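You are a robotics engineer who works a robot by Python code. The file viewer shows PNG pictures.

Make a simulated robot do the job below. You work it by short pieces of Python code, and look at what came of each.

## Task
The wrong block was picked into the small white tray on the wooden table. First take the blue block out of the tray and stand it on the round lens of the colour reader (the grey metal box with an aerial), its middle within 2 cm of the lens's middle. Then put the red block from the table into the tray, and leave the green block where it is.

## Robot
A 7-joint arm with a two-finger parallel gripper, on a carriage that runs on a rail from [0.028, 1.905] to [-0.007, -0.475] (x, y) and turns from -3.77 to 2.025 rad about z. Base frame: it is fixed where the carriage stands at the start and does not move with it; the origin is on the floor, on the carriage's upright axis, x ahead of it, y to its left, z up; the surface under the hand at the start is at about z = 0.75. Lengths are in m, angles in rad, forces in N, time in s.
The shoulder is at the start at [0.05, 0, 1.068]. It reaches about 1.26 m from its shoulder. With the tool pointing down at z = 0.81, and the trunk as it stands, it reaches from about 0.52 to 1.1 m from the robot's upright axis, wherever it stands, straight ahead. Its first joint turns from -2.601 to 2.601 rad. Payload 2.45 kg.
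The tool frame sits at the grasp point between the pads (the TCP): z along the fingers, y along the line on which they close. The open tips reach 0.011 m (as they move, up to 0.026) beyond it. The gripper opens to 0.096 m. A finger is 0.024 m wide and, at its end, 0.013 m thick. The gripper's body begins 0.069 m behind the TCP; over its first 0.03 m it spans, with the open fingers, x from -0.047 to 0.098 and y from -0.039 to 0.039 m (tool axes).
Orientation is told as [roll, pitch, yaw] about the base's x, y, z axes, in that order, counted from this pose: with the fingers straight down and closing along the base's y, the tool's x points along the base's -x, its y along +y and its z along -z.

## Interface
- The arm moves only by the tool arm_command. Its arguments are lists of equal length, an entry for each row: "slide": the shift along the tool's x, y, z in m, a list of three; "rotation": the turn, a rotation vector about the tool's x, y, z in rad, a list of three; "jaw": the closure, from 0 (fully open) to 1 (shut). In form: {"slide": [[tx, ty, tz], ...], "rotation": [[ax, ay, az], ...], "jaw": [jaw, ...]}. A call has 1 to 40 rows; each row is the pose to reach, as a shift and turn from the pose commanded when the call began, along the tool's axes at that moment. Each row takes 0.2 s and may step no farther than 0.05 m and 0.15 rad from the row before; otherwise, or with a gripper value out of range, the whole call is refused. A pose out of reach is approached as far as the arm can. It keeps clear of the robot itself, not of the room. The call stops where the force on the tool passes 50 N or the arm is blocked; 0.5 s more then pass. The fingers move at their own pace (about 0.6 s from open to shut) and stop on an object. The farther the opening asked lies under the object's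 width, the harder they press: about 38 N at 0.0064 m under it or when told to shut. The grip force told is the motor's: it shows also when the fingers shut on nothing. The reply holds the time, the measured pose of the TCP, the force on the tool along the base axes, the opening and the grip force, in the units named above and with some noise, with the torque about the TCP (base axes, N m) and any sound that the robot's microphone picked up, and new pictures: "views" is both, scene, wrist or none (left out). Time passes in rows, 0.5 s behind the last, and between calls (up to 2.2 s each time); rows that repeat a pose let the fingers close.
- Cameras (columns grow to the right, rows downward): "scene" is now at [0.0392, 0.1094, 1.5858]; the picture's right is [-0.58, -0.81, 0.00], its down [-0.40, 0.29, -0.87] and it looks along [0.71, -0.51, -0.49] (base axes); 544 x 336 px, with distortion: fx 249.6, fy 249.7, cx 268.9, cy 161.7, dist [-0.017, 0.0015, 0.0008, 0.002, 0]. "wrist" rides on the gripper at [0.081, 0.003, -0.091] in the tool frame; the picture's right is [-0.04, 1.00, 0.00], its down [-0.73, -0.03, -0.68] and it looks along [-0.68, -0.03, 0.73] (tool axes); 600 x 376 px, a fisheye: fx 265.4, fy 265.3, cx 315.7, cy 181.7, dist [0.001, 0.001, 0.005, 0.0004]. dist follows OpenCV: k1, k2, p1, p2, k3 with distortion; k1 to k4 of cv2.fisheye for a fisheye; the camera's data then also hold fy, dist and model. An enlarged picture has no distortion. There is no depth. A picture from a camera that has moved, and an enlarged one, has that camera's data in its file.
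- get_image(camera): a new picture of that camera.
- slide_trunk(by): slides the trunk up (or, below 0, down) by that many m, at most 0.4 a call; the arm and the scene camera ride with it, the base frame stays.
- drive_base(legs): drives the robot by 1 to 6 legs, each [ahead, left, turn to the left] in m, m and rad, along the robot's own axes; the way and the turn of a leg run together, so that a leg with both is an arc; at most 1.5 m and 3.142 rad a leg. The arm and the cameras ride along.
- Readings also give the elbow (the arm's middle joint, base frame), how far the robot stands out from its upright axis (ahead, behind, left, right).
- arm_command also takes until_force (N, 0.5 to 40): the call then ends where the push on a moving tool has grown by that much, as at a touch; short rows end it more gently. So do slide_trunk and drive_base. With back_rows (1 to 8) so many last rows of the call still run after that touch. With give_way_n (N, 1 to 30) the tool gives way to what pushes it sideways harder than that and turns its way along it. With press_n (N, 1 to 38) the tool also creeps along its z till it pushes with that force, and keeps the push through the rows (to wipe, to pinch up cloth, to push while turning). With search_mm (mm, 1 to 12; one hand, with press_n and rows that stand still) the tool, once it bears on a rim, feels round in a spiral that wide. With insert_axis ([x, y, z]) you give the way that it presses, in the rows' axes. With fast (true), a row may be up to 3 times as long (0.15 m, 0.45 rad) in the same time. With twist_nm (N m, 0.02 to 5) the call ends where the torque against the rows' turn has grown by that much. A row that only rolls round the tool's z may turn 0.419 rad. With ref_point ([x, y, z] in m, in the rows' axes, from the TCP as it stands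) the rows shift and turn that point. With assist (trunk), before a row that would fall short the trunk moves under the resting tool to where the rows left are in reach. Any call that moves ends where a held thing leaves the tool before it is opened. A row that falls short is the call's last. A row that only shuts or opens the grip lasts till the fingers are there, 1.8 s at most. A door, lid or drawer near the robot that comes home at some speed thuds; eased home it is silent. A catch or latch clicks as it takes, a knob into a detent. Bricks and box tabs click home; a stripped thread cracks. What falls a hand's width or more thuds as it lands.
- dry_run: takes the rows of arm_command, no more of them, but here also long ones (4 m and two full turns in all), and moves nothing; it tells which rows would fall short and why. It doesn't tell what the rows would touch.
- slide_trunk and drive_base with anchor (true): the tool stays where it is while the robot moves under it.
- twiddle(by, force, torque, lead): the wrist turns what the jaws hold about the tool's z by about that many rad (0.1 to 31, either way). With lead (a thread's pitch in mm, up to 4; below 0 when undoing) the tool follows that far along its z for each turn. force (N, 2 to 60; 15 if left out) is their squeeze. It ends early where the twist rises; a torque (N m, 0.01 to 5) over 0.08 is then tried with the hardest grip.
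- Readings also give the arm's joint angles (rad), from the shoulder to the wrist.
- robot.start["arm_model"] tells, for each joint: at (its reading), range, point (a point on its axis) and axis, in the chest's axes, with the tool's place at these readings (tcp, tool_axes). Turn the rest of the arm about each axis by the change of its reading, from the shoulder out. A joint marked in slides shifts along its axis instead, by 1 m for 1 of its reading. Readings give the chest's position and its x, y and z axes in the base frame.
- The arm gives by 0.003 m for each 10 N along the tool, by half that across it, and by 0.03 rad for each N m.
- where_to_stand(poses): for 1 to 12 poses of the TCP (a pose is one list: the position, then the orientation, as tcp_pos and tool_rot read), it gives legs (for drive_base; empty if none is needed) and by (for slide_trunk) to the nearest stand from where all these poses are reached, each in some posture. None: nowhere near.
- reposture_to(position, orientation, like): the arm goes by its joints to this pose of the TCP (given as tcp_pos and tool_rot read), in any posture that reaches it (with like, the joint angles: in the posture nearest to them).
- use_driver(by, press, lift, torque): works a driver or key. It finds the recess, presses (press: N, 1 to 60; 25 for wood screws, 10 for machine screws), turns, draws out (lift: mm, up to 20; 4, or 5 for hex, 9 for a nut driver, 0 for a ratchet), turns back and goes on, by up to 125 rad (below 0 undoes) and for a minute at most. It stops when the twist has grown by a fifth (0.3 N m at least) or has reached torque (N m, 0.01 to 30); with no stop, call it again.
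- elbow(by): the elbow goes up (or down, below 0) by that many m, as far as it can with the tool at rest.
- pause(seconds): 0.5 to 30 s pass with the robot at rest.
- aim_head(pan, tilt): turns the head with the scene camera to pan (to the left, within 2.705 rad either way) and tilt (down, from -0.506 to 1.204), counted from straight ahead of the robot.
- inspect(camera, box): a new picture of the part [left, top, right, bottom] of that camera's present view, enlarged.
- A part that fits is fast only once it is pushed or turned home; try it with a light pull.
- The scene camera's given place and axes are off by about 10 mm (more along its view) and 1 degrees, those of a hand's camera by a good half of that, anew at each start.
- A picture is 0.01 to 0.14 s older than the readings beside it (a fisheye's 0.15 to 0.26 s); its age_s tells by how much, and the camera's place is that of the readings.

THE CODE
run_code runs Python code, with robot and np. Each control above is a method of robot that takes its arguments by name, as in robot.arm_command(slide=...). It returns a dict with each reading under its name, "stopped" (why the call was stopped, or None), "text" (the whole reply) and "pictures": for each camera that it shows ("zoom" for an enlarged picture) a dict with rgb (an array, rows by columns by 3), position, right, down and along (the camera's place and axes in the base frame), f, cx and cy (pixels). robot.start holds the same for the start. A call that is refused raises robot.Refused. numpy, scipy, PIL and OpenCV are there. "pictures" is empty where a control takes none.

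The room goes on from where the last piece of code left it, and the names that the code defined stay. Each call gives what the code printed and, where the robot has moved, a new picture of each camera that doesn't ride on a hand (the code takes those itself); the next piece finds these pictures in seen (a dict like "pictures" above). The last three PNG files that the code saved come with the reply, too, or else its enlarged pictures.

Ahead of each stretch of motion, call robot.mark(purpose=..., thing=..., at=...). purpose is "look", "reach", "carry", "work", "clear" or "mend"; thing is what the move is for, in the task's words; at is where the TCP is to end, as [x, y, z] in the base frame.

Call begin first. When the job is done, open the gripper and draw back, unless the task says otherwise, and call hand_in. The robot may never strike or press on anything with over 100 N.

Request:
begin()

```text
The code runs in /workdir/runs/start0.
t: 0.0
tcp_pos: [0.6808, -0.3423, 1.0813]
tool_rot: [-0.002, 0.0, -0.001]
ft_force: [-0.4, 0.1, 0.2]
torque: [-0.01, -0.01, 0.0]
opening: 0.0961
grasp_force: 0.2
joint angles: [0.497, 1.881, 0.133, 0.161, 0.0, -1.881, -0.497]
elbow: [0.5973, -0.2955, 1.2705]
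trunk travel left (down, up): [-0.573, 0.137]
robot x, y, heading: [-0.0016, -0.0004, -0.001]
stands out: [0.73, 0.267, 2.117, 0.687]
chest position: [-0.0003, 0.0004, 1.0677]
chest axes: [[1.0, 0.0, 0.0], [0.0, 1.0, 0.0], [0.0, 0.0, 1.0]]
head pan, tilt: [-0.625, 0.517]
at 0 s; pictures: scene
```

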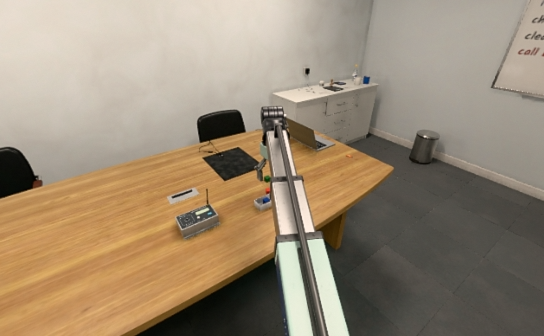

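```python
print({k:v for k,v in robot.start.items() if k not in('pictures','text')})
from PIL import Image
def save(p,n): Image.fromarray(np.asarray(p['rgb']).astype('uint8')).save(n)
def meta(p): return {k:v for k,v in p.items() if k!='rgb'}
s0=robot.start['pictures']['scene'];print(meta(s0))
z1=robot.inspect(camera='scene',box=[160,180,240,250])['pictures']['zoom'];save(z1,'z1.png');print(meta(z1))
z2=robot.inspect(camera='scene',box=[225,155,305,225])['pictures']['zoom'];save(z2,'z2.png');print(meta(z2))
w0=robot.get_image(camera='wrist')['pictures']['wrist'];save(w0,'w0.png');print(meta(w0))
```

```text
{'stopped': None, 't': 0.0, 'tcp_pos': [0.6808, -0.3423, 1.0813], 'tool_rot': [-0.002, 0.0, -0.001], 'ft_force': [-0.4, 0.1, 0.2], 'torque': [-0.01, -0.01, 0.0], 'opening': 0.0961, 'grasp_force': 0.2, 'joint angles': [0.497, 1.881, 0.133, 0.161, 0.0, -1.881, -0.497], 'elbow': [0.5973, -0.2955, 1.2705], 'trunk travel left (down, up)': [-0.573, 0.137], 'robot x, y, heading': [-0.0016, -0.0004, -0.001], 'stands out': [0.73, 0.267, 2.117, 0.687], 'chest position': [-0.0003, 0.0004, 1.0677], 'chest axes': [[1.0, 0.0, 0.0], [0.0, 1.0, 0.0], [0.0, 0.0, 1.0]], 'head pan, tilt': [-0.625, 0.517], 'arm_model': {'at': [0.49655, 1.88216, 0.13247, 0.1604, 0.0, -1.88216, -0.49655], 'range': [[-2.56563, 2.56563], [0.66323, 2.40855], [0.0, 0.29671], [0.0, 0.29671], [-2.86234, 2.86234], [-2.00713, 2.00713], [-3.00197, 3.00197]], 'point': [[0.05, 0.0, -0.13], [0.05, 0.0, 0.0], [0.4455, -0.2143, 0.1448], [0.5964, -0.2961, 0.2], [0.5964, -0.2961, 0.2], [0.6801, -0.3414, 0.2307], [0.6801, -0.3415, 0.1657]], 'axis': [[0.0, 0.0, -1.0], [-0.4764, -0.8792, 0.0], [0.8369, -0.4535, 0.3064], [0.8369, -0.4535, 0.3064], [0.8369, -0.4535, 0.3064], [-0.4765, -0.8792, 0.0], [0.0, -0.0001, -1.0]], 'slides':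 [False, False, True, True, False, False, False], 'tcp': [0.6801, -0.3415, 0.0141], 'tool_axes': [[-1.0, 0.0001, 0.0], [0.0001, 1.0, -0.0001], [0.0, -0.0001, -1.0]]}}
{'position': array([0.0392, 0.1094, 1.5858]), 'right': array([-0.5844, -0.8115,  0.    ]), 'down': array([-0.4012,  0.2889, -0.8692]), 'along': array([ 0.7053, -0.5079, -0.4945]), 'f': 249.6, 'cx': 268.9, 'cy': 161.7, 'fy': 249.7, 'dist': array([-0.017 ,  0.0015,  0.0008,  0.002 ,  0.    ]), 'model': 'radial', 'age_s': 0.036}
{'position': array([0.0392, 0.1094, 1.5858]), 'right': array([-0.5844, -0.8115,  0.    ]), 'down': array([-0.4012,  0.2889, -0.8692]), 'along': array([ 0.7053, -0.5079, -0.4945]), 'f': 1179.0, 'cx': 599.3, 'cy': -86.6, 'age_s': 0.036}
{'position': array([0.0392, 0.1094, 1.5858]), 'right': array([-0.5844, -0.8115,  0.    ]), 'down': array([-0.4012,  0.2889, -0.8692]), 'along': array([ 0.7053, -0.5079, -0.4945]), 'f': 1184.9, 'cx': 290.9, 'cy': 31.6, 'age_s': 0.036}
{'position': array([ 0.5971, -0.3371,  1.1722]), 'right': array([4.010e-02, 9.992e-01, 4.000e-04]), 'down': array([ 0.7334, -0.0298,  0.6791]), 'along': array([ 0.6786, -0.0269, -0.734 ]), 'f': 265.4, 'cx': 315.7, 'cy': 181.7, 'fy': 265.3, 'dist': array([0.001 , 0.001 , 0.005 , 0.0004]), 'model': 'fisheye', 'age_s': 0.182}
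at 0 s; pictures: z1.png, z2.png, w0.png
```

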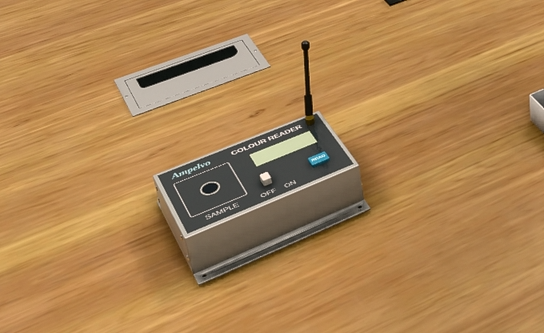

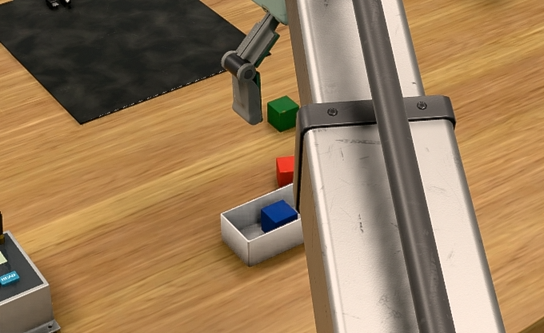

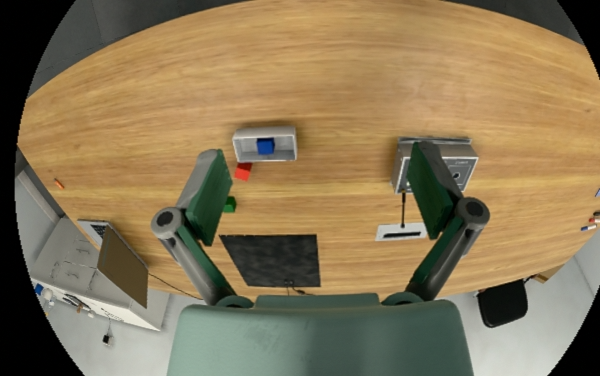

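```python
wz1=robot.inspect(camera='wrist',box=[215,115,315,190])['pictures']['zoom'];save(wz1,'wz1.png');print(meta(wz1),wz1['rgb'].shape)
wz2=robot.inspect(camera='wrist',box=[385,125,495,210])['pictures']['zoom'];save(wz2,'wz2.png');print(meta(wz2),wz2['rgb'].shape)
z3=robot.inspect(camera='scene',box=[245,180,285,215])['pictures']['zoom'];save(z3,'z3.png');print(meta(z3))
```

```text
{'position': array([ 0.5971, -0.3371,  1.1722]), 'right': array([4.010e-02, 9.992e-01, 4.000e-04]), 'down': array([ 0.7334, -0.0298,  0.6791]), 'along': array([ 0.6786, -0.0269, -0.734 ]), 'f': 1480.6, 'cx': 603.4, 'cy': 475.4, 'age_s': 0.182} (600, 600, 3)
{'position': array([ 0.5971, -0.3371,  1.1722]), 'right': array([4.010e-02, 9.992e-01, 4.000e-04]), 'down': array([ 0.7334, -0.0298,  0.6791]), 'along': array([ 0.6786, -0.0269, -0.734 ]), 'f': 1095.5, 'cx': -293.3, 'cy': 371.5, 'age_s': 0.182} (600, 600, 3)
{'position': array([0.0392, 0.1094, 1.5858]), 'right': array([-0.5844, -0.8115,  0.    ]), 'down': array([-0.4012,  0.2889, -0.8692]), 'along': array([ 0.7053, -0.5079, -0.4945]), 'f': 2369.8, 'cx': 309.4, 'cy': -173.9, 'age_s': 0.036}
at 0 s; pictures: wz1.png, wz2.png, z3.png
```

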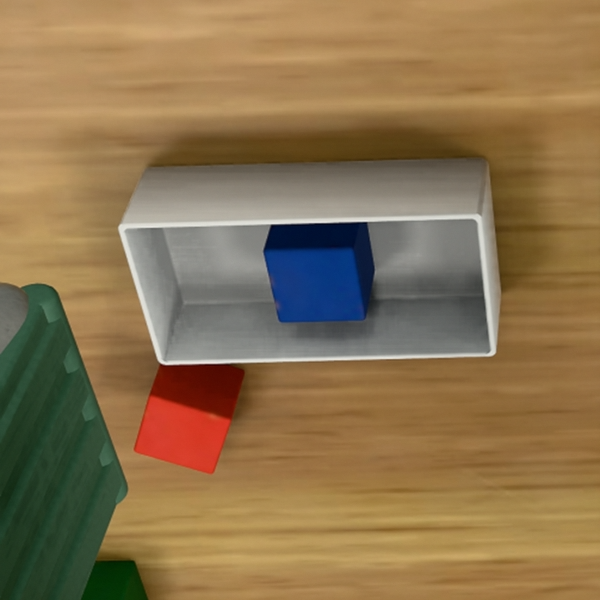

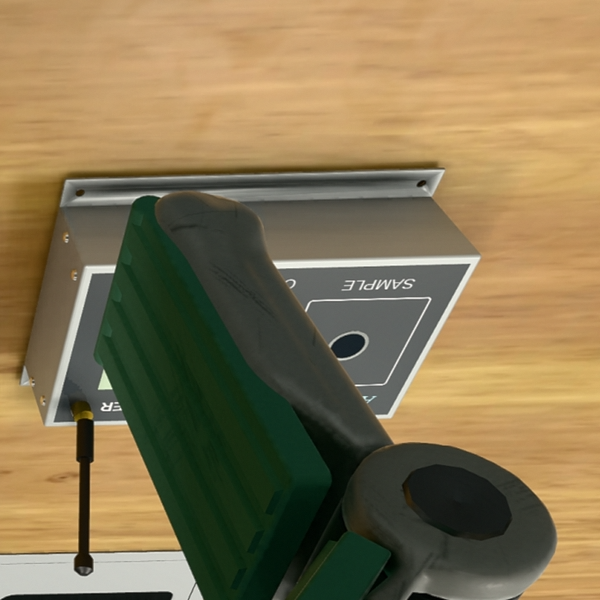

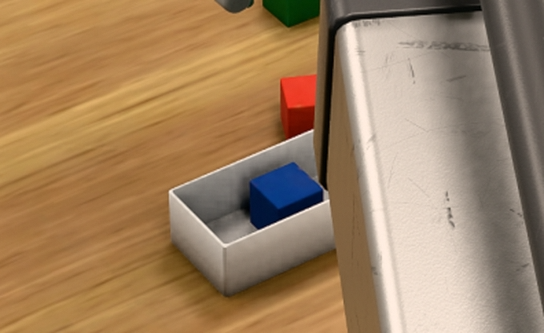

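```python
np.set_printoptions(precision=4,suppress=True)
def ray(p,u,v):
    d=np.array(p['along'])+np.array(p['right'])*(u-p['cx'])/p['f']+np.array(p['down'])*(v-p['cy'])/p['f']
    return np.array(p['position']),d/np.linalg.norm(d)
def onz(p,u,v,z):
    o,d=ray(p,u,v);return o+d*(z-o[2])/d[2]
def tri(*rs):
    A=np.zeros((3,3));b=np.zeros(3)
    for o,d in rs:
        M=np.eye(3)-np.outer(d,d);A+=M;b+=M@o
    x=np.linalg.solve(A,b)
    return x,[round(float(np.linalg.norm(np.cross(x-o,d))),4) for o,d in rs]
print('lens',tri(ray(z1,210,188),ray(wz2,349,346)))
print('reader top near-left',tri(ray(z1,185,237),ray(wz2,480,257)))
print('reader top near-right',tri(ray(z1,359,166),ray(wz2,83,267)))
print('reader top far-right',tri(ray(z1,318,112),ray(wz2,46,426)))
print('reader foot near-left',tri(ray(z1,197,285),ray(wz2,444,168)))
print('reader foot near-right',tri(ray(z1,371,209),ray(wz2,64,180)))
print('aerial',tri(ray(z1,305,45),ray(wz2,84,565)))
print('tray nearleft',tri(ray(z3,224,246),ray(wz1,479,216)))
print('tray farleft',tri(ray(z3,170,191),ray(wz1,495,354)))
print('tray nearleft foot',tri(ray(z3,226,296),ray(wz1,487,158)))
print('blue nearleft',tri(ray(z3,279,207),ray(wz1,353,248)))
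print('blue farleft',tri(ray(z3,250,181),ray(wz1,365,320)))
print('blue farright',tri(ray(z3,294,162),ray(wz1,279,321)))
print('red farleft',tri(ray(z3,280,78),ray(wz1,213,473)))
for z in (.78,.79):
    print(z,'tray',[onz(wz1,*q,z) for q in [(120,227),(479,216),(495,354),(161,364)]])
    print('blue',[onz(wz1,*q,z) for q in [(264,250),(353,248),(365,320),(279,321)]])
    print('red',[onz(wz1,*q,z) for q in [(150,396),(231,418),(213,473),(134,451)]])
```

```text
lens (array([ 0.914 , -0.0786,  0.8269]), [0.001, 0.001])
reader top near-left (array([ 0.8721, -0.0401,  0.8222]), [0.0007, 0.0007])
reader top near-right (array([ 0.8607, -0.2017,  0.831 ]), [0.0019, 0.0019])
reader top far-right (array([ 0.9482, -0.2015,  0.8353]), [0.0007, 0.0007])
reader foot near-left (array([ 0.8587, -0.0379,  0.7769]), [0.0002, 0.0002])
reader foot near-right (array([ 0.8472, -0.2019,  0.7882]), [0.0033, 0.0033])
aerial (array([ 0.9557, -0.2018,  0.909 ]), [0.0037, 0.0037])
tray nearleft (array([ 0.804 , -0.382 ,  0.8375]), [0.0075, 0.0075])
tray farleft (array([ 0.8444, -0.3794,  0.8464]), [0.0057, 0.0057])
tray nearleft foot (array([ 0.8058, -0.3827,  0.8043]), [0.0083, 0.0083])
blue nearleft (array([ 0.8078, -0.4161,  0.8434]), [0.0086, 0.0086])
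blue farleft (array([ 0.8291, -0.4147,  0.8469]), [0.0078, 0.0078])
blue farright (array([ 0.8247, -0.4374,  0.8513]), [0.0086, 0.0086])
red farleft (array([ 0.8586, -0.4558,  0.8754]), [0.0064, 0.0064])
0.78 tray [array([ 0.848 , -0.4981,  0.78  ]), array([ 0.8485, -0.3857,  0.78  ]), array([ 0.9028, -0.3856,  0.78  ]), array([ 0.9025, -0.4985,  0.78  ])]
blue [array([ 0.8583, -0.4548,  0.78  ]), array([ 0.8587, -0.4266,  0.78  ]), array([ 0.8869, -0.427 ,  0.78  ]), array([ 0.8862, -0.4554,  0.78  ])]
red [array([ 0.9162, -0.5057,  0.78  ]), array([ 0.9272, -0.48  ,  0.78  ]), array([ 0.9528, -0.492 ,  0.78  ]), array([ 0.9411, -0.5177,  0.78  ])]
0.79 tray [array([ 0.8416, -0.494 ,  0.79  ]), array([ 0.8421, -0.3844,  0.79  ]), array([ 0.895 , -0.3843,  0.79  ]), array([ 0.8947, -0.4944,  0.79  ])]
blue [array([ 0.8516, -0.4518,  0.79  ]), array([ 0.852 , -0.4243,  0.79  ]), array([ 0.8796, -0.4247,  0.79  ]), array([ 0.8788, -0.4524,  0.79  ])]
red [array([ 0.9081, -0.5014,  0.79  ]), array([ 0.9188, -0.4764,  0.79  ]), array([ 0.9438, -0.488 ,  0.79  ]), array([ 0.9324, -0.5131,  0.79  ])]
at 0 s; pictures: none, as the robot has not moved
```

```python
from scipy.spatial.transform import Rotation as Ro
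from scipy.interpolate import CubicSpline
R0=np.diag([-1.,1,-1])
def Rof(rpy): return Ro.from_euler('xyz',rpy).as_matrix()@R0
cur={'p':np.array([0.6803,-0.3418,1.0816]),'R':Rof([0,0,0]),'j':0.0}
def jaw_of(w): return float(np.clip(1-w/0.096,0,1))
def mj(t): return t*t*(3-2*t)
def rows_for(P,Rs,J):
    return dict(slide=[(cur['R'].T@(p-cur['p'])).tolist() for p in P],
      rotation=[Ro.from_matrix(cur['R'].T@R).as_rotvec().tolist() for R in Rs],jaw=[float(j) for j in J])
def bez(C,t):
    C=[np.array(c,float) for c in C]
    while len(C)>1: C=[a*(1-t)+b*t for a,b in zip(C[:-1],C[1:])]
    return C[0]
def plan(ctrl,yaw=None,jaw=None,n=None,step=0.04,turn=(0,1)):
    C=[cur['p']]+list(ctrl)
    D=np.array([bez(C,t) for t in np.linspace(0,1,401)]);s=np.r_[0,np.cumsum(np.linalg.norm(np.diff(D,axis=0),axis=1))]
    if n is None: n=max(3,int(np.ceil(1.5*s[-1]/step)))
    u=mj(np.arange(1,n+1)/n)
    P=np.array([[np.interp(x*s[-1],s,D[:,k]) for k in range(3)] for x in u])
    R1=cur['R'] if yaw is None else Rof([0,0,yaw])
    rv=Ro.from_matrix(cur['R'].T@R1).as_rotvec()
    ut=mj(np.clip((np.arange(1,n+1)/n-turn[0])/(turn[1]-turn[0]),0,1))
    Rs=[cur['R']@Ro.from_rotvec(rv*x).as_matrix() for x in ut]
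    j1=cur['j'] if jaw is None else jaw
    J=[cur['j']+(j1-cur['j'])*x for x in u]
    return P,Rs,J
def show(r): print({k:r.get(k) for k in ('stopped','t','tcp_pos','tool_rot','ft_force','opening','grasp_force','joint angles','chest position')})
def run(pl,**kw):
    P,Rs,J=pl
    r=robot.arm_command(**rows_for(P,Rs,J),**kw);show(r)
    if r['stopped']: cur.update(p=np.array(r['tcp_pos']),R=Rof(r['tool_rot']),j=J[-1]);print(r['text'])
    else: cur.update(p=np.array(P[-1]),R=Rs[-1],j=J[-1])
    return r
T=[([.872,-.441,.88],0),([.872,-.441,.78],0),([.872,-.441,.95],0),([.93,-.06,.95],0),([.93,-.06,.83],0),([.934,-.499,.9],-.4),([.934,-.499,.775],-.4)]
print(robot.dry_run(**rows_for([np.array(t[0]) for t in T],[Rof([0,0,t[1]]) for t in T],[0]*len(T)))['text'])
```

```text
every row is in reach
at 0 s; pictures: scene
```

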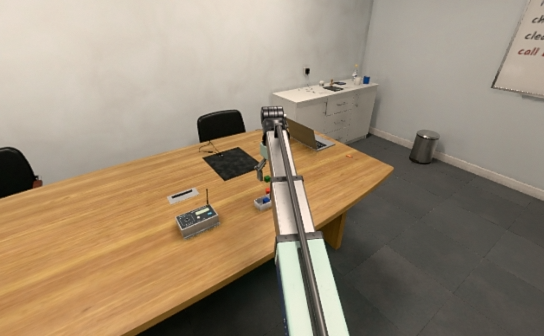

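```python
robot.mark(purpose='reach',thing='blue block',at=[0.870,-0.440,0.785])
r=run(plan([[0.868,-0.439,1.0],[0.868,-0.439,0.885]],yaw=0,jaw=jaw_of(0.052),step=0.045),views='wrist')
w1=r['pictures']['wrist'];save(w1,'w1.png');print(meta(w1))
```

```text
{'stopped': None, 't': 2.7, 'tcp_pos': [0.8681, -0.4404, 0.8843], 'tool_rot': [-0.001, 0.004, 0.001], 'ft_force': [0.2, 1.0, 0.2], 'opening': 0.0529, 'grasp_force': 0.1, 'joint angles': [0.494, 1.607, 0.222, 0.248, -0.002, -1.609, -0.494], 'chest position': [-0.0003, 0.0004, 1.0678]}
{'position': array([ 0.7849, -0.436 ,  0.9758]), 'right': array([ 0.0399,  0.9992, -0.0015]), 'down': array([ 0.7357, -0.0283,  0.6766]), 'along': array([ 0.6761, -0.0282, -0.7363]), 'f': 265.4, 'cx': 315.7, 'cy': 181.7, 'fy': 265.3, 'dist': array([0.001 , 0.001 , 0.005 , 0.0004]), 'model': 'fisheye', 'age_s': 0.157}
at 3 s; pictures: scene, w1.png
```

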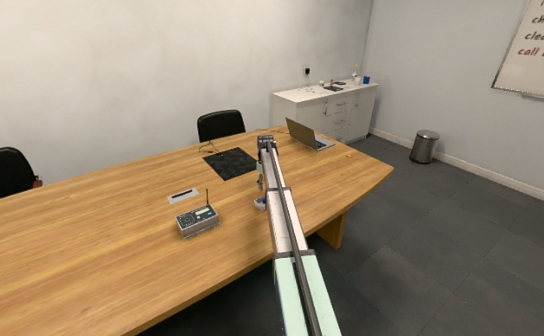

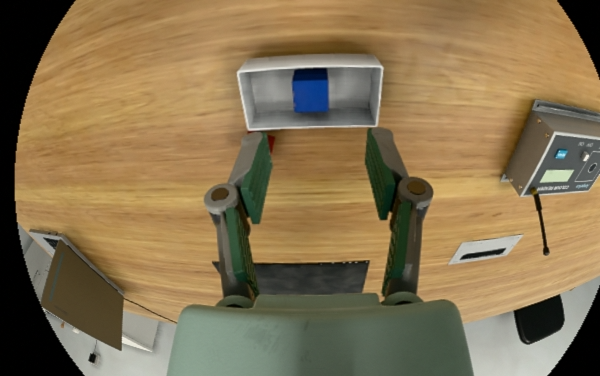

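```python
wz3=robot.inspect(camera='wrist',box=[230,40,390,160])['pictures']['zoom'];save(wz3,'wz3.png');print(meta(wz3))
wz4=robot.inspect(camera='wrist',box=[500,95,600,205])['pictures']['zoom'];save(wz4,'wz4.png');print(meta(wz4))
z4=robot.inspect(camera='scene',box=[235,165,295,215])['pictures']['zoom'];save(z4,'z4.png');print(meta(z4))
```

```text
{'position': array([ 0.7849, -0.436 ,  0.9758]), 'right': array([ 0.0399,  0.9992, -0.0015]), 'down': array([ 0.7357, -0.0283,  0.6766]), 'along': array([ 0.6761, -0.0282, -0.7363]), 'f': 868.1, 'cx': 322.7, 'cy': 602.5, 'age_s': 0.157}
{'position': array([ 0.7849, -0.436 ,  0.9758]), 'right': array([ 0.0399,  0.9992, -0.0015]), 'down': array([ 0.7357, -0.0283,  0.6766]), 'along': array([ 0.6761, -0.0282, -0.7363]), 'f': 559.3, 'cx': -466.4, 'cy': 421.3, 'age_s': 0.157}
{'position': array([0.0392, 0.1094, 1.5858]), 'right': array([-0.5844, -0.8115,  0.    ]), 'down': array([-0.4013,  0.289 , -0.8692]), 'along': array([ 0.7053, -0.5079, -0.4945]), 'f': 1659.3, 'cx': 298.1, 'cy': -22.0, 'age_s': 0.044}
at 3 s; pictures: wz3.png, wz4.png, z4.png
```

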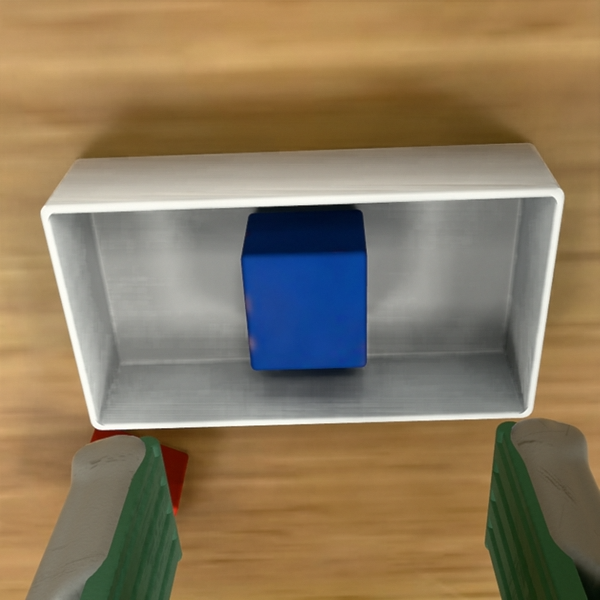

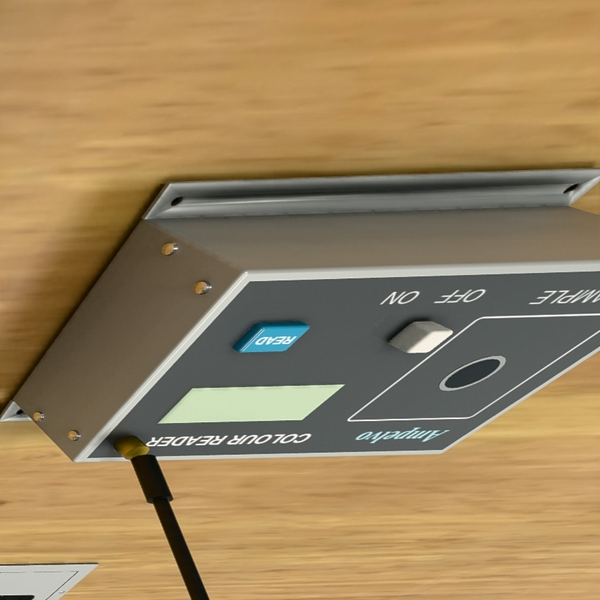

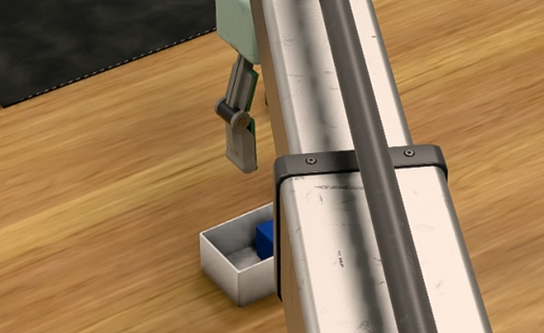

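```python
pairs={'tray1':((120,227),(41,208)),'tray2':((480,215),(564,189)),'tray3':((496,355),(532,417)),'tray4':((161,365),(94,429)),
'trayfoot1':((148,167),(77,159)),'trayfoot2':((487,158),(532,143)),
'b1':((264,250),(241,255)),'b2':((354,248),(367,251)),'b3':((365,320),(367,367)),'b4':((279,322),(251,370)),'redb':((245,370),(189,454))}
for k,(a,b) in pairs.items(): print(k,tri(ray(wz1,*a),ray(wz3,*b)))
p2={'lens':((349,346),(473,373)),'nr':((83,267),(245,271)),'fr':((46,426),(76,461)),'foot':((64,180),(166,183)),'hole1':((80,192),(176,201)),'hole2':((422,183),(571,189)),'fl':((390,418),(442,453))}
for k,(a,b) in p2.items(): print(k,tri(ray(wz2,*a),ray(wz4,*b)))
# finger tips in tool frame
Rm=Rof(r['tool_rot']);pm=np.array(r['tcp_pos'])
for zt in (.018,.022,.026):
    print(zt,[Rm.T@(onz(wz3,*q,pm[2]-zt)-pm) for q in [(158,440),(182,555),(498,425),(485,542)]])
```

```text
tray1 (array([ 0.8457, -0.4977,  0.7834]), [0.0009, 0.0009])
tray2 (array([ 0.8487, -0.3861,  0.7778]), [0.001, 0.001])
tray3 (array([ 0.9056, -0.386 ,  0.7759]), [0.0007, 0.0007])
tray4 (array([ 0.8996, -0.498 ,  0.7838]), [0.001, 0.001])
trayfoot1 (array([ 0.8464, -0.4976,  0.7468]), [0.0012, 0.0012])
trayfoot2 (array([ 0.8492, -0.3864,  0.7423]), [0.0014, 0.0014])
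b1 (array([ 0.8608, -0.4572,  0.7752]), [0.0011, 0.0011])
b2 (array([ 0.8616, -0.4283,  0.7742]), [0.0011, 0.0011])
b3 (array([ 0.8907, -0.4288,  0.7739]), [0.0008, 0.0008])
b4 (array([ 0.8905, -0.458 ,  0.7736]), [0.001, 0.001])
redb (array([ 0.9336, -0.4835,  0.7443]), [0.001, 0.001])
lens (array([ 0.9427, -0.0541,  0.7923]), [0.0011, 0.0011])
nr (array([ 0.8915, -0.1859,  0.7926]), [0.0011, 0.0011])
fr (array([ 0.9911, -0.1846,  0.7917]), [0.001, 0.001])
foot (array([ 0.8773, -0.1856,  0.7461]), [0.0012, 0.0012])
hole1 (array([ 0.8844, -0.177 ,  0.7464]), [0.0008, 0.0008])
hole2 (array([ 0.8857, -0.022 ,  0.7465]), [0.0008, 0.0008])
fl (array([ 0.9915, -0.017 ,  0.7923]), [0.0011, 0.0011])
0.018 [array([ 0.0158, -0.0225,  0.0181]), array([-0.006 , -0.0223,  0.018 ]), array([0.0163, 0.0269, 0.018 ]), array([-0.0052,  0.0268,  0.018 ])]
0.022 [array([ 0.0133, -0.0235,  0.0221]), array([-0.0093, -0.0233,  0.022 ]), array([0.0138, 0.0277, 0.022 ]), array([-0.0085,  0.0277,  0.0219])]
0.026 [array([ 0.0108, -0.0245,  0.0261]), array([-0.0125, -0.0243,  0.026 ]), array([0.0114, 0.0285, 0.026 ]), array([-0.0117,  0.0285,  0.0259])]
at 3 s; pictures: none, as the robot has not moved
```

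```python
from scipy.optimize import least_squares
def cam(p,x):
    M=np.c_[p['right'],p['down'],p['along']]
    return np.array(p['position'])+M@x[:3], M@Ro.from_rotvec(x[3:6]).as_matrix()
def proj(p,x,X):
    o,M=cam(p,x);q=M.T@(X-o);return np.array([p['cx']+p['f']*q[0]/q[2],p['cy']+p['f']*q[1]/q[2]])
def aerr(p,x,X,uv):
    o,M=cam(p,x);q=M.T@(X-o);d=np.array([(uv[0]-p['cx'])/p['f'],(uv[1]-p['cy'])/p['f'],1])
    return q/np.linalg.norm(q)-d/np.linalg.norm(d)
obs=[]
for k,(a,b) in pairs.items(): obs+= [(k,wz1,a,0),(k,wz3,b,1)]
for k,(a,b) in p2.items(): obs+= [(k,wz2,a,0),(k,wz4,b,1)]
groups=[['tray1','tray2','tray3','tray4'],['b1','b2','b3','b4'],['lens','nr','fr','fl'],['trayfoot1','trayfoot2','redb'],['foot','hole1','hole2']]
Rm1,pm1=Rm.copy(),pm.copy()
def fix(p,x):
    o,M=cam(p,x);q=dict(p);q.update(position=o,right=M[:,0],down=M[:,1],along=M[:,2]);return q
def ba():
    names=sorted({o[0] for o in obs});nv=max(o[3] for o in obs)+1
    X0=np.array([tri(*[ray(o[1],*o[2]) for o in obs if o[0]==k])[0] for k in names])
    def res(v):
        x=v[:6];dv=v[6:6+6*nv].reshape(-1,6);X=dict(zip(names,v[6+6*nv:].reshape(-1,3)))
        e=[x[:3]/.004,x[3:]/.007,(dv[:,:3]/.0005).ravel(),(dv[:,3:]/.0015).ravel()]
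        for k,p,uv,i in obs: e.append(aerr(p,x+dv[i],X[k],uv)/.0012)
        for g in groups:
            z=np.array([X[k][2] for k in g]);e.append((z-z.mean())/.0005)
        q=fix(wz3,x);t=np.array([Rm1.T@(onz(q,*u,pm1[2]-.0255)-pm1) for u in [(158,440),(182,555),(498,425),(485,542)]])
        e.append(t.mean(0)[:2]/np.array([.0015,.0005]))
        return np.concatenate(e)
    s=least_squares(res,np.r_[np.zeros(6+6*nv),X0.ravel()],x_scale=.001)
    return s.x[:6],dict(zip(names,s.x[6+6*nv:].reshape(-1,3))),s.cost
xc,X,c=ba();print(xc,c)
for k in X: print(k,X[k])
print('blue',np.mean([X[k] for k in groups[1]],0),'tray',np.mean([X[k] for k in groups[0]],0))
```

```text
[-0.0016  0.0002  0.      0.0021 -0.0038  0.0034] 3.328148637547321
b1 [ 0.8602 -0.46    0.7744]
b2 [ 0.8606 -0.431   0.7744]
b3 [ 0.8894 -0.4314  0.7744]
b4 [ 0.889  -0.4606  0.7744]
fl [ 0.9916 -0.0221  0.7928]
foot [ 0.877  -0.1894  0.747 ]
fr [ 0.9897 -0.1894  0.7928]
hole1 [ 0.8843 -0.1806  0.7471]
hole2 [ 0.8864 -0.0261  0.7471]
lens [ 0.943  -0.0587  0.7928]
nr [ 0.8914 -0.1894  0.793 ]
redb [ 0.933  -0.4867  0.743 ]
tray1 [ 0.8466 -0.5019  0.7786]
tray2 [ 0.8477 -0.3887  0.7785]
tray3 [ 0.9032 -0.3891  0.7785]
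tray4 [ 0.9018 -0.5027  0.7785]
trayfoot1 [ 0.8465 -0.5015  0.743 ]
trayfoot2 [ 0.848  -0.3892  0.743 ]
blue [ 0.8748 -0.4457  0.7744] tray [ 0.8748 -0.4456  0.7785]
at 3 s; pictures: none, as the robot has not moved
```

```python
robot.mark(purpose='reach',thing='blue block',at=[0.875,-0.4452,0.779])
P,Rs,J=plan([[0.875,-0.4452,0.86],[0.875,-0.4452,0.83],[0.875,-0.4452,0.779]],yaw=-0.012,n=7)
r=run((P,Rs,J))
if not r['stopped'] and abs(r['ft_force'][2])<4:
    r=run(([cur['p']],[cur['R']],[jaw_of(0.022)]),views='wrist')
    save(r['pictures']['wrist'],'w2.png');rg=r
wz5=robot.inspect(camera='wrist',box=[230,70,390,210])['pictures']['zoom'];save(wz5,'wz5.png');print(meta(wz5))
```

```text
{'stopped': None, 't': 4.5, 'tcp_pos': [0.8741, -0.4473, 0.779], 'tool_rot': [-0.001, 0.004, -0.008], 'ft_force': [0.0, 0.0, -0.7], 'opening': 0.0529, 'grasp_force': 0.0, 'joint angles': [0.496, 1.494, 0.229, 0.253, -0.002, -1.497, -0.487], 'chest position': [-0.0003, 0.0004, 1.0677]}
{'stopped': None, 't': 5.6, 'tcp_pos': [0.8741, -0.4473, 0.7789], 'tool_rot': [-0.001, 0.004, -0.008], 'ft_force': [-0.5, 0.7, 0.3], 'opening': 0.0291, 'grasp_force': 37.2, 'joint angles': [0.496, 1.494, 0.229, 0.253, -0.002, -1.496, -0.487], 'chest position': [-0.0003, 0.0004, 1.0678]}
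{'position': array([ 0.7916, -0.4422,  0.8699]), 'right': array([ 0.0484,  0.9988, -0.    ]), 'down': array([ 0.7372, -0.0356,  0.6747]), 'along': array([ 0.6739, -0.0326, -0.7381]), 'f': 904.8, 'cx': 322.8, 'cy': 460.0, 'age_s': 0.175}
at 6 s; pictures: scene, w2.png, wz5.png
```

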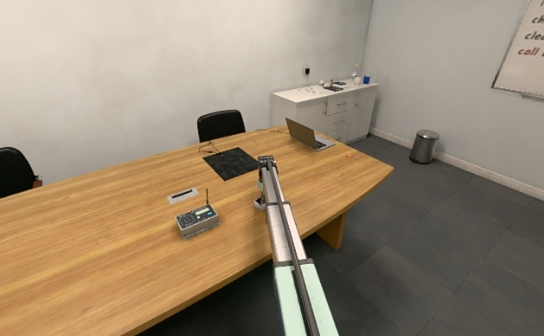

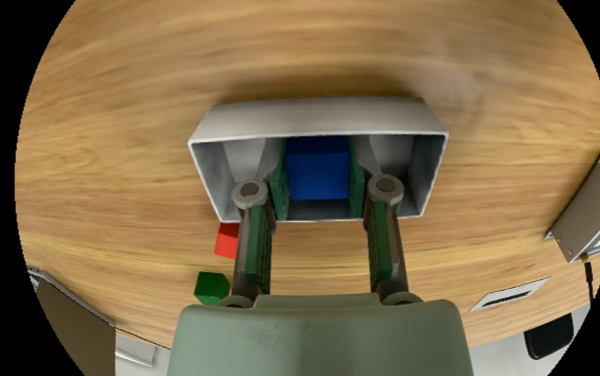

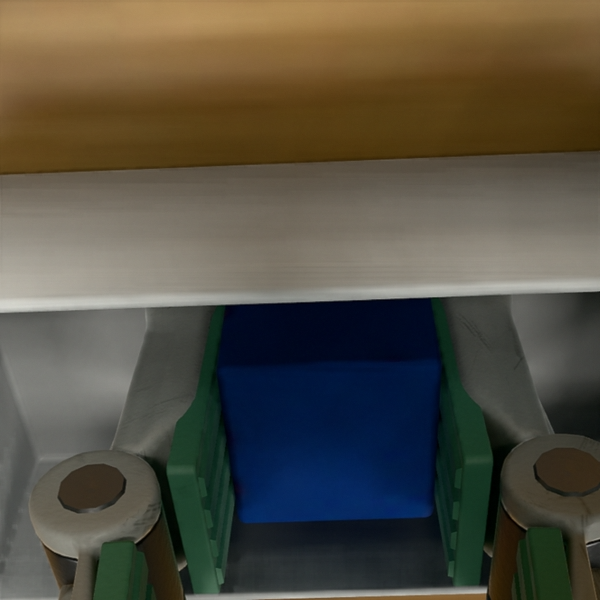

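```python
wz6=robot.inspect(camera='wrist',box=[180,80,460,310])['pictures']['zoom'];save(wz6,'wz6.png')
pl=plan([[0.875,-0.4452,0.90],[0.875,-0.4452,0.97],[0.88,-0.22,0.93],[0.943,-0.058,0.96],[0.943,-0.058,0.88]],yaw=-0.012,step=0.046)
print(pl[0])
robot.mark(purpose='carry',thing='blue block',at=[0.943,-0.058,0.828])
r=run(pl,views='wrist');save(r['pictures']['wrist'],'w3.png');r3=r
wz7=robot.inspect(camera='wrist',box=[190,40,390,220])['pictures']['zoom'];save(wz7,'wz7.png');print(meta(wz7))
```

```text
[[ 0.875  -0.4452  0.7837]
 [ 0.875  -0.4451  0.7969]
 [ 0.875  -0.4445  0.8177]
 [ 0.8751 -0.4416  0.8448]
 [ 0.8757 -0.4315  0.8757]
 [ 0.8774 -0.4079  0.9037]
 [ 0.8807 -0.3725  0.9221]
 [ 0.8854 -0.3317  0.9323]
 [ 0.8912 -0.289   0.9374]
 [ 0.898  -0.2462  0.9392]
 [ 0.9056 -0.2046  0.9386]
 [ 0.9137 -0.1653  0.9359]
 [ 0.9221 -0.1297  0.9311]
 [ 0.9301 -0.099   0.9235]
 [ 0.9371 -0.0753  0.9122]
 [ 0.9416 -0.0618  0.8973]
 [ 0.9429 -0.0582  0.8847]
 [ 0.943  -0.058   0.88  ]]
{'stopped': None, 't': 9.8, 'tcp_pos': [0.9416, -0.0585, 0.8795], 'tool_rot': [-0.001, 0.004, -0.008], 'ft_force': [0.0, 0.1, -1.7], 'opening': 0.0291, 'grasp_force': 36.7, 'joint angles': [0.065, 1.604, 0.206, 0.229, 0.0, -1.607, -0.056], 'chest position': [-0.0003, 0.0004, 1.0677]}
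{'position': array([ 0.8591, -0.0546,  0.9709]), 'right': array([0.0501, 0.9988, 0.0011]), 'down': array([ 0.7367, -0.0378,  0.6752]), 'along': array([ 0.6744, -0.033 , -0.7376]), 'f': 672.2, 'cx': 385.2, 'cy': 464.3, 'age_s': 0.171}
at 10 s; pictures: scene, wz6.png, w3.png, wz7.png
```

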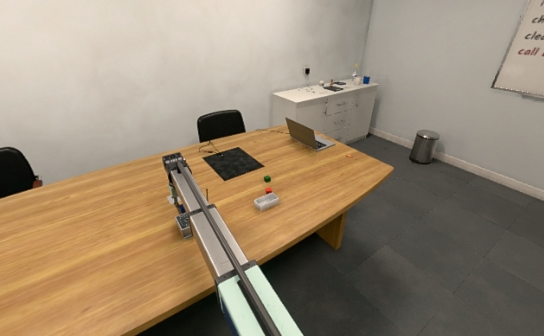

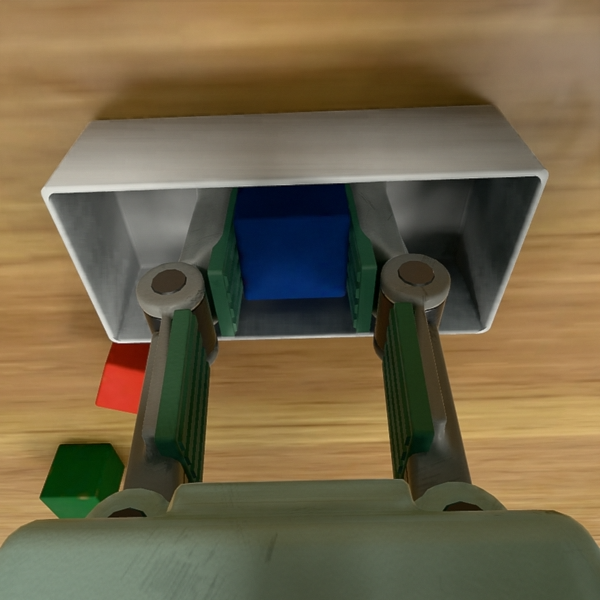

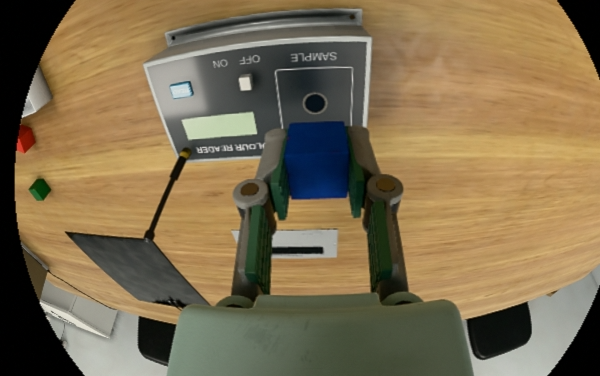

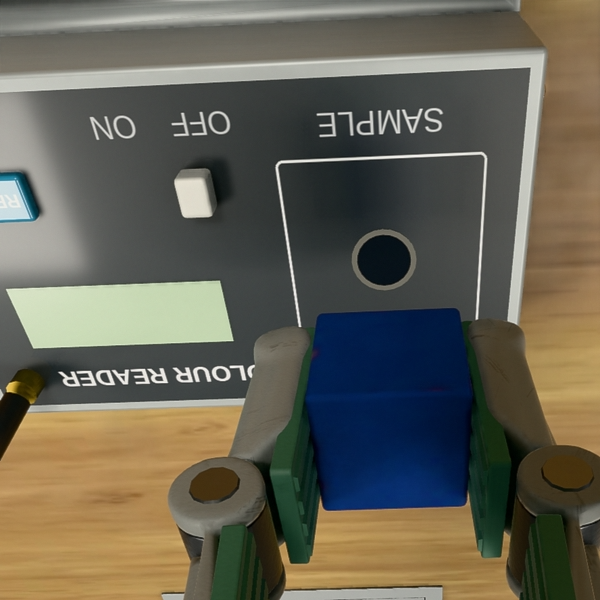

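```python
obs+=[('lens',wz7,(384,259.5),3),('tray1',wz6,(40,190),2),('tray2',wz6,(550,170),2),('tray3',wz6,(488,333),2),('tray4',wz6,(111,343),2)]
xc,X,c=ba();print(xc,c)
for k in X: print(k,X[k])
q=fix(wz7,xc);pm=np.array(r3['tcp_pos'])
for dz in (.003,.005,.007):
    t=np.array([onz(q,*u,pm[2]-dz)-pm for u in [(306,394),(473,389),(467,506),(322,511)]]);print(dz,t,t.mean(0))
print([onz(q,*u,pm[2]-.034)-pm for u in [(317,313),(460,308)]])
q=fix(wz1,xc);red=np.array([onz(q,*u,.7735) for u in [(150,396),(231,418),(213,473),(134,451)]]);print(red,red.mean(0))
print(tri(ray(q,134,451),ray(fix(wz6,xc),95,404)))
z5=robot.inspect(camera='scene',box=[240,170,295,215])['pictures']['zoom'];save(z5,'z5.png')
wz8=robot.inspect(camera='wrist',box=[10,90,70,210])['pictures']['zoom'];save(wz8,'wz8.png')
```

```text
[-0.0013 -0.0001 -0.0001 -0.0002 -0.0058  0.0044] 5.948291061576085
b1 [ 0.8598 -0.4604  0.7761]
b2 [ 0.8603 -0.4316  0.7761]
b3 [ 0.889  -0.432   0.7762]
b4 [ 0.8885 -0.4611  0.7761]
fl [ 0.9921 -0.024   0.7937]
foot [ 0.8777 -0.1906  0.7478]
fr [ 0.99   -0.1908  0.7937]
hole1 [ 0.885  -0.1818  0.7478]
hole2 [ 0.8874 -0.0277  0.7477]
lens [ 0.9433 -0.0609  0.7938]
nr [ 0.8918 -0.1908  0.7938]
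redb [ 0.9326 -0.4873  0.7446]
tray1 [ 0.8463 -0.502   0.7805]
tray2 [ 0.8475 -0.3895  0.7803]
tray3 [ 0.9028 -0.39    0.7801]
tray4 [ 0.9011 -0.5031  0.7804]
trayfoot1 [ 0.8464 -0.5018  0.7446]
trayfoot2 [ 0.8481 -0.39    0.7445]
0.003 [[-0.0137 -0.0152 -0.003 ]
 [-0.0131  0.0138 -0.003 ]
 [ 0.016   0.0135 -0.003 ]
 [ 0.0157 -0.0159 -0.003 ]] [ 0.0012 -0.001  -0.003 ]
0.005 [[-0.0122 -0.0155 -0.005 ]
 [-0.0117  0.014  -0.005 ]
 [ 0.018   0.0137 -0.005 ]
 [ 0.0178 -0.0163 -0.005 ]] [ 0.003 -0.001 -0.005]
0.007 [[-0.0108 -0.0159 -0.007 ]
 [-0.0102  0.0143 -0.007 ]
 [ 0.0201  0.0139 -0.007 ]
 [ 0.0199 -0.0167 -0.007 ]] [ 0.0048 -0.0011 -0.007 ]
[array([-0.0118, -0.0158, -0.034 ]), array([-0.0113,  0.0141, -0.034 ])]
[[ 0.9204 -0.5128  0.7735]
 [ 0.9317 -0.4867  0.7735]
 [ 0.9577 -0.499   0.7735]
 [ 0.9456 -0.5251  0.7735]] [ 0.9389 -0.5059  0.7735]
(array([ 0.9449, -0.525 ,  0.7742]), [0.0003, 0.0003])
at 10 s; pictures: z5.png, wz8.png
```

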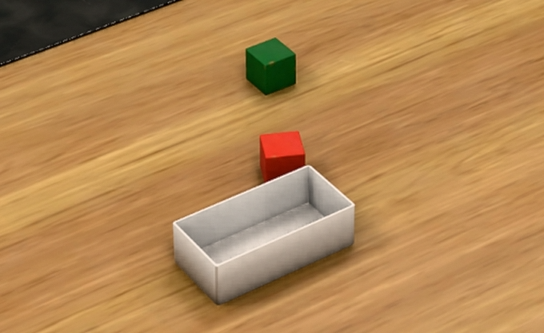

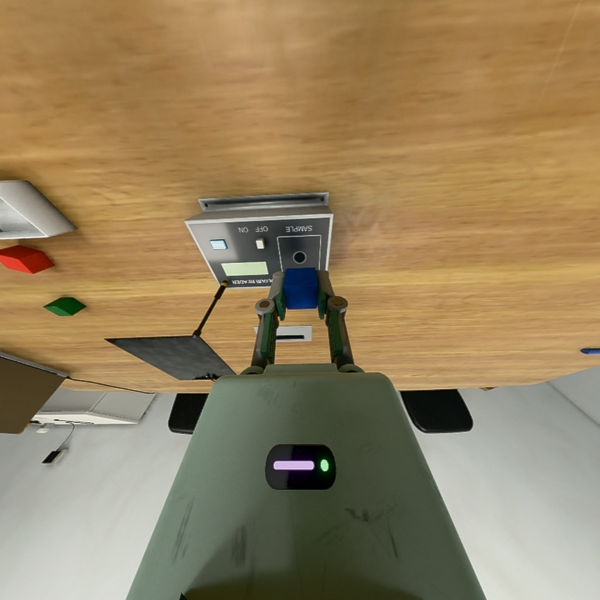

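```python
robot.mark(purpose='carry',thing='blue block',at=[0.9427,-0.0595,0.8265])
P=[np.array([0.9427,-0.0595,z]) for z in (0.873,0.859,0.846,0.837,0.832,0.829,0.8275,0.8265)]
r=run((P,[cur['R']]*len(P),[cur['j']]*len(P)),views='wrist');save(r['pictures']['wrist'],'w4.png')
wz9=robot.inspect(camera='wrist',box=[190,40,390,220])['pictures']['zoom'];save(wz9,'wz9.png')
z6=robot.inspect(camera='scene',box=[165,195,205,240])['pictures']['zoom'];save(z6,'z6.png')
```

```text
{'stopped': None, 't': 11.5, 'tcp_pos': [0.9405, -0.0583, 0.8276], 'tool_rot': [-0.001, 0.004, -0.008], 'ft_force': [0.1, 0.2, -0.7], 'opening': 0.0291, 'grasp_force': 36.9, 'joint angles': [0.066, 1.545, 0.206, 0.229, 0.0, -1.548, -0.056], 'chest position': [-0.0003, 0.0004, 1.0677]}
at 11 s; pictures: scene, w4.png, wz9.png, z6.png
```

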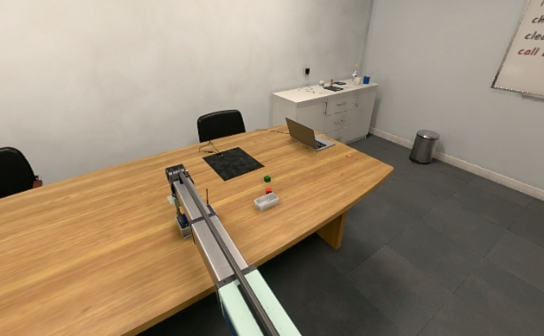

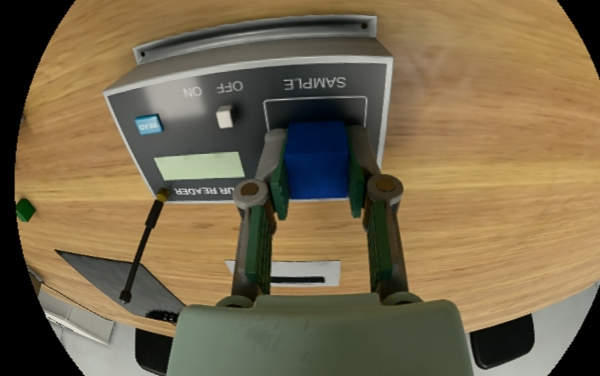

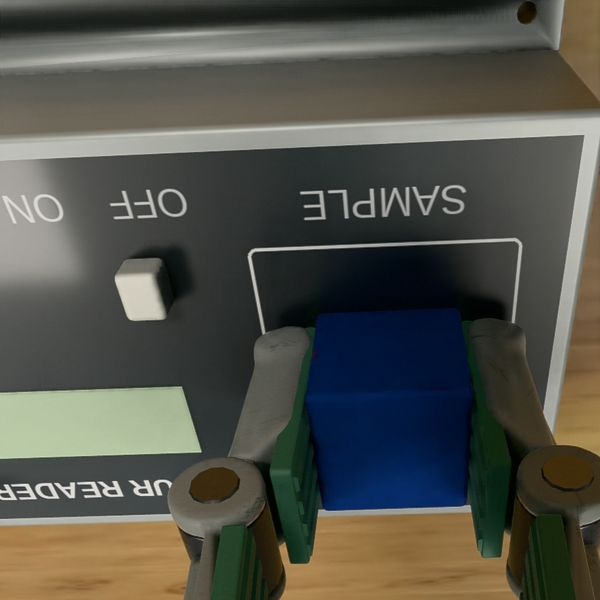

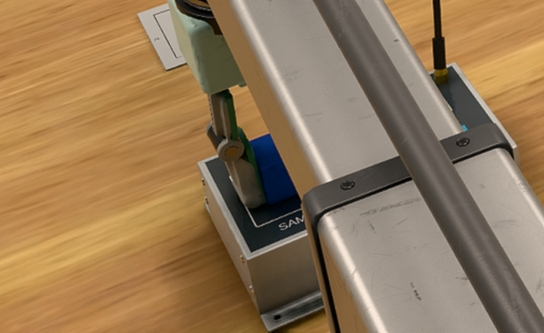

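```python
P=[cur['p']+np.array([0,0,-0.001*i]) for i in range(1,8)]
r=run((P,[cur['R']]*len(P),[cur['j']]*len(P)),until_force=2.5)
```

```text
{'stopped': "stopped in row 3: the force on the tool changed by as much as was asked; the commanded pose now lies on the row's line, as far along as the tool got", 't': 12.7, 'tcp_pos': [0.9422, -0.0595, 0.827], 'tool_rot': [-0.001, 0.004, -0.008], 'ft_force': [0.8, 0.3, -0.1], 'opening': 0.0291, 'grasp_force': 36.8, 'joint angles': [0.066, 1.543, 0.208, 0.229, 0.0, -1.546, -0.058], 'chest position': [-0.0003, 0.0004, 1.0677]}
t: 12.7
tcp_pos: [0.9422, -0.0595, 0.827]
tool_rot: [-0.001, 0.004, -0.008]
ft_force: [0.8, 0.3, -0.1]
torque: [-0.04, 0.01, 0.0]
opening: 0.0291
grasp_force: 36.8
joint angles: [0.066, 1.543, 0.208, 0.229, 0.0, -1.546, -0.058]
elbow: [0.8419, -0.0552, 1.0449]
joints allow a turn about the tool's z of: [2.967, -2.967]
trunk travel left (down, up): [-0.573, 0.137]
robot x, y, heading: [-0.0016, -0.0004, -0.001]
stands out: [0.99, 0.267, 2.117, 0.687]
chest position: [-0.0003, 0.0004, 1.0677]
chest axes: [[1.0, 0.0, 0.0], [0.0, 1.0, 0.0], [0.0, 0.0, 1.0]]
head pan, tilt: [-0.625, 0.517]
stopped in row 3: the force on the tool changed by as much as was asked; the commanded pose now lies on the row's line, as far along as the tool got
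at 13 s; pictures: scene
```

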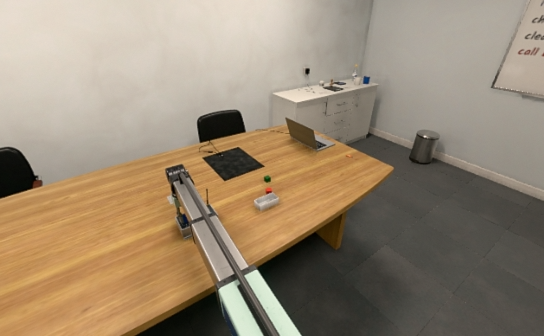

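```python
robot.mark(purpose='clear',thing='blue block',at=[0.942,-0.0595,0.827])
r=run(([cur['p']],[cur['R']],[jaw_of(0.052)]))
assert r['opening']>0.045
robot.mark(purpose='reach',thing='red block',at=[0.939,-0.505,0.778])
pl=plan([[0.942,-0.0595,0.95],[0.942,-0.0595,1.0],[0.90,-0.28,0.95],[0.939,-0.505,0.95],[0.939,-0.505,0.845]],yaw=-0.436,step=0.047,turn=(0.3,0.95))
print(pl[0])
r=run(pl,views='wrist');save(r['pictures']['wrist'],'w5.png');r5=r
wz10=robot.inspect(camera='wrist',box=[230,40,400,190])['pictures']['zoom'];save(wz10,'wz10.png');print(meta(wz10))
z7=robot.inspect(camera='scene',box=[160,180,240,250])['pictures']['zoom'];save(z7,'z7.png')
```

```text
{'stopped': None, 't': 13.2, 'tcp_pos': [0.9422, -0.0595, 0.827], 'tool_rot': [-0.001, 0.004, -0.008], 'ft_force': [-0.4, -0.5, -0.2], 'opening': 0.0522, 'grasp_force': 0.0, 'joint angles': [0.066, 1.543, 0.208, 0.229, 0.0, -1.546, -0.058], 'chest position': [-0.0003, 0.0004, 1.0677]}
[[ 0.9422 -0.0595  0.8317]
 [ 0.9422 -0.0596  0.845 ]
 [ 0.942  -0.0602  0.8659]
 [ 0.9414 -0.0635  0.8931]
 [ 0.9396 -0.0762  0.9234]
 [ 0.936  -0.1056  0.946 ]
 [ 0.9324 -0.1452  0.9561]
 [ 0.9295 -0.1888  0.9589]
 [ 0.9275 -0.234   0.9573]
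 [ 0.9265 -0.2796  0.9529]
 [ 0.9266 -0.3244  0.9463]
 [ 0.9276 -0.3673  0.9377]
 [ 0.9295 -0.4071  0.9271]
 [ 0.9319 -0.4424  0.9143]
 [ 0.9347 -0.4715  0.8988]
 [ 0.9371 -0.492   0.8807]
 [ 0.9385 -0.5022  0.8626]
 [ 0.939  -0.5048  0.8497]
 [ 0.939  -0.505   0.845 ]]
{'stopped': None, 't': 17.4, 'tcp_pos': [0.939, -0.5048, 0.8436], 'tool_rot': [0.004, -0.007, -0.438], 'ft_force': [-0.2, -0.1, 0.7], 'opening': 0.0522, 'grasp_force': 0.0, 'joint angles': [0.517, 1.564, 0.271, 0.29, 0.003, -1.557, -0.08], 'chest position': [-0.0003, 0.0004, 1.0678]}
{'position': array([ 0.8637, -0.4674,  0.9336]), 'right': array([0.4589, 0.8885, 0.0035]), 'down': array([ 0.6482, -0.3374,  0.6825]), 'along': array([ 0.6076, -0.311 , -0.7308]), 'f': 813.5, 'cx': 302.4, 'cy': 537.0, 'age_s': 0.16}
at 17 s; pictures: scene, w5.png, wz10.png, z7.png
```

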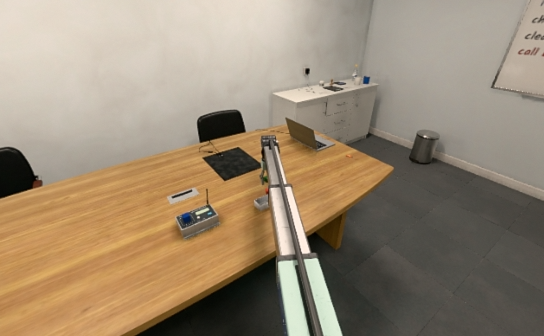

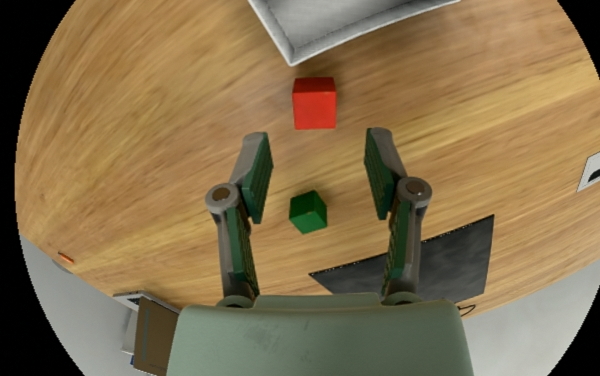

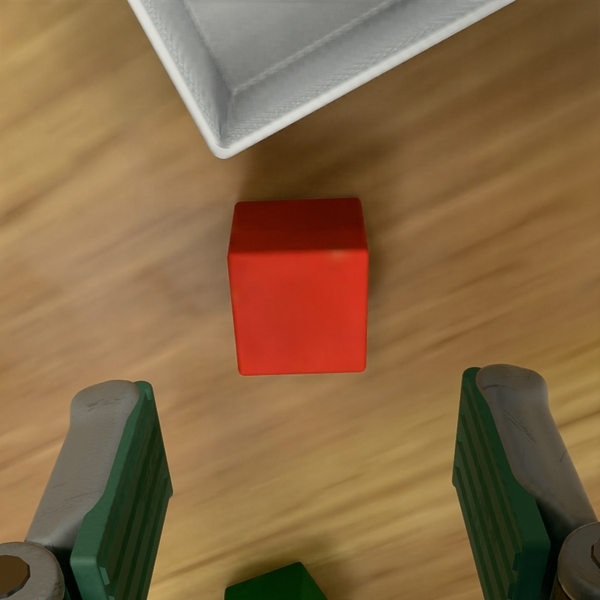

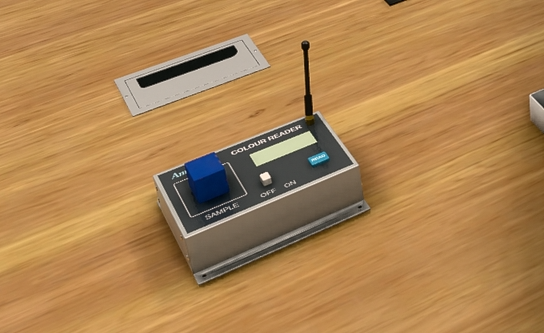

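```python
q=fix(wz10,xc);red2=np.array([onz(q,*u,.7742) for u in [(227,253),(369,250),(367,372),(239,376)]]);print(red2,red2.mean(0))
rc=red2.mean(0);print('tray corner',onz(q,221,160,.7804))
e=(red2[1]-red2[0])+(red2[2]-red2[3]);yw=-np.arctan2(e[0],e[1]);print(yw)
assert np.linalg.norm(rc[:2]-[.939,-.5055])<.006 and abs(yw+.436)<.08
g=np.array([rc[0],rc[1]+.0005,.779])
robot.mark(purpose='reach',thing='red block',at=g.tolist())
r=run(plan([g+[0,0,.04],g],yaw=yw,n=5))
if not r['stopped'] and abs(r['ft_force'][2])<4:
    r=run(([cur['p']],[cur['R']],[jaw_of(0.022)]),views='wrist')
    save(r['pictures']['wrist'],'w6.png');rg2=r
```

```text
[[ 0.9183 -0.5144  0.7742]
 [ 0.9311 -0.4887  0.7742]
 [ 0.9567 -0.5009  0.7742]
 [ 0.9441 -0.527   0.7742]] [ 0.9376 -0.5078  0.7742]
tray corner [ 0.9009 -0.5046  0.7804]
-0.45616573701024576
{'stopped': None, 't': 18.8, 'tcp_pos': [0.9353, -0.5069, 0.7773], 'tool_rot': [0.002, -0.006, -0.46], 'ft_force': [0.3, 0.2, 0.0], 'opening': 0.0522, 'grasp_force': 0.2, 'joint angles': [0.52, 1.499, 0.272, 0.29, 0.003, -1.494, -0.061], 'chest position': [-0.0003, 0.0004, 1.0678]}
{'stopped': None, 't': 20.0, 'tcp_pos': [0.9353, -0.5069, 0.7772], 'tool_rot': [0.0, -0.006, -0.46], 'ft_force': [0.1, -0.2, 0.4], 'opening': 0.0297, 'grasp_force': 37.2, 'joint angles': [0.52, 1.499, 0.272, 0.29, 0.003, -1.494, -0.061], 'chest position': [-0.0003, 0.0004, 1.0677]}
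at 20 s; pictures: scene, w6.png
```

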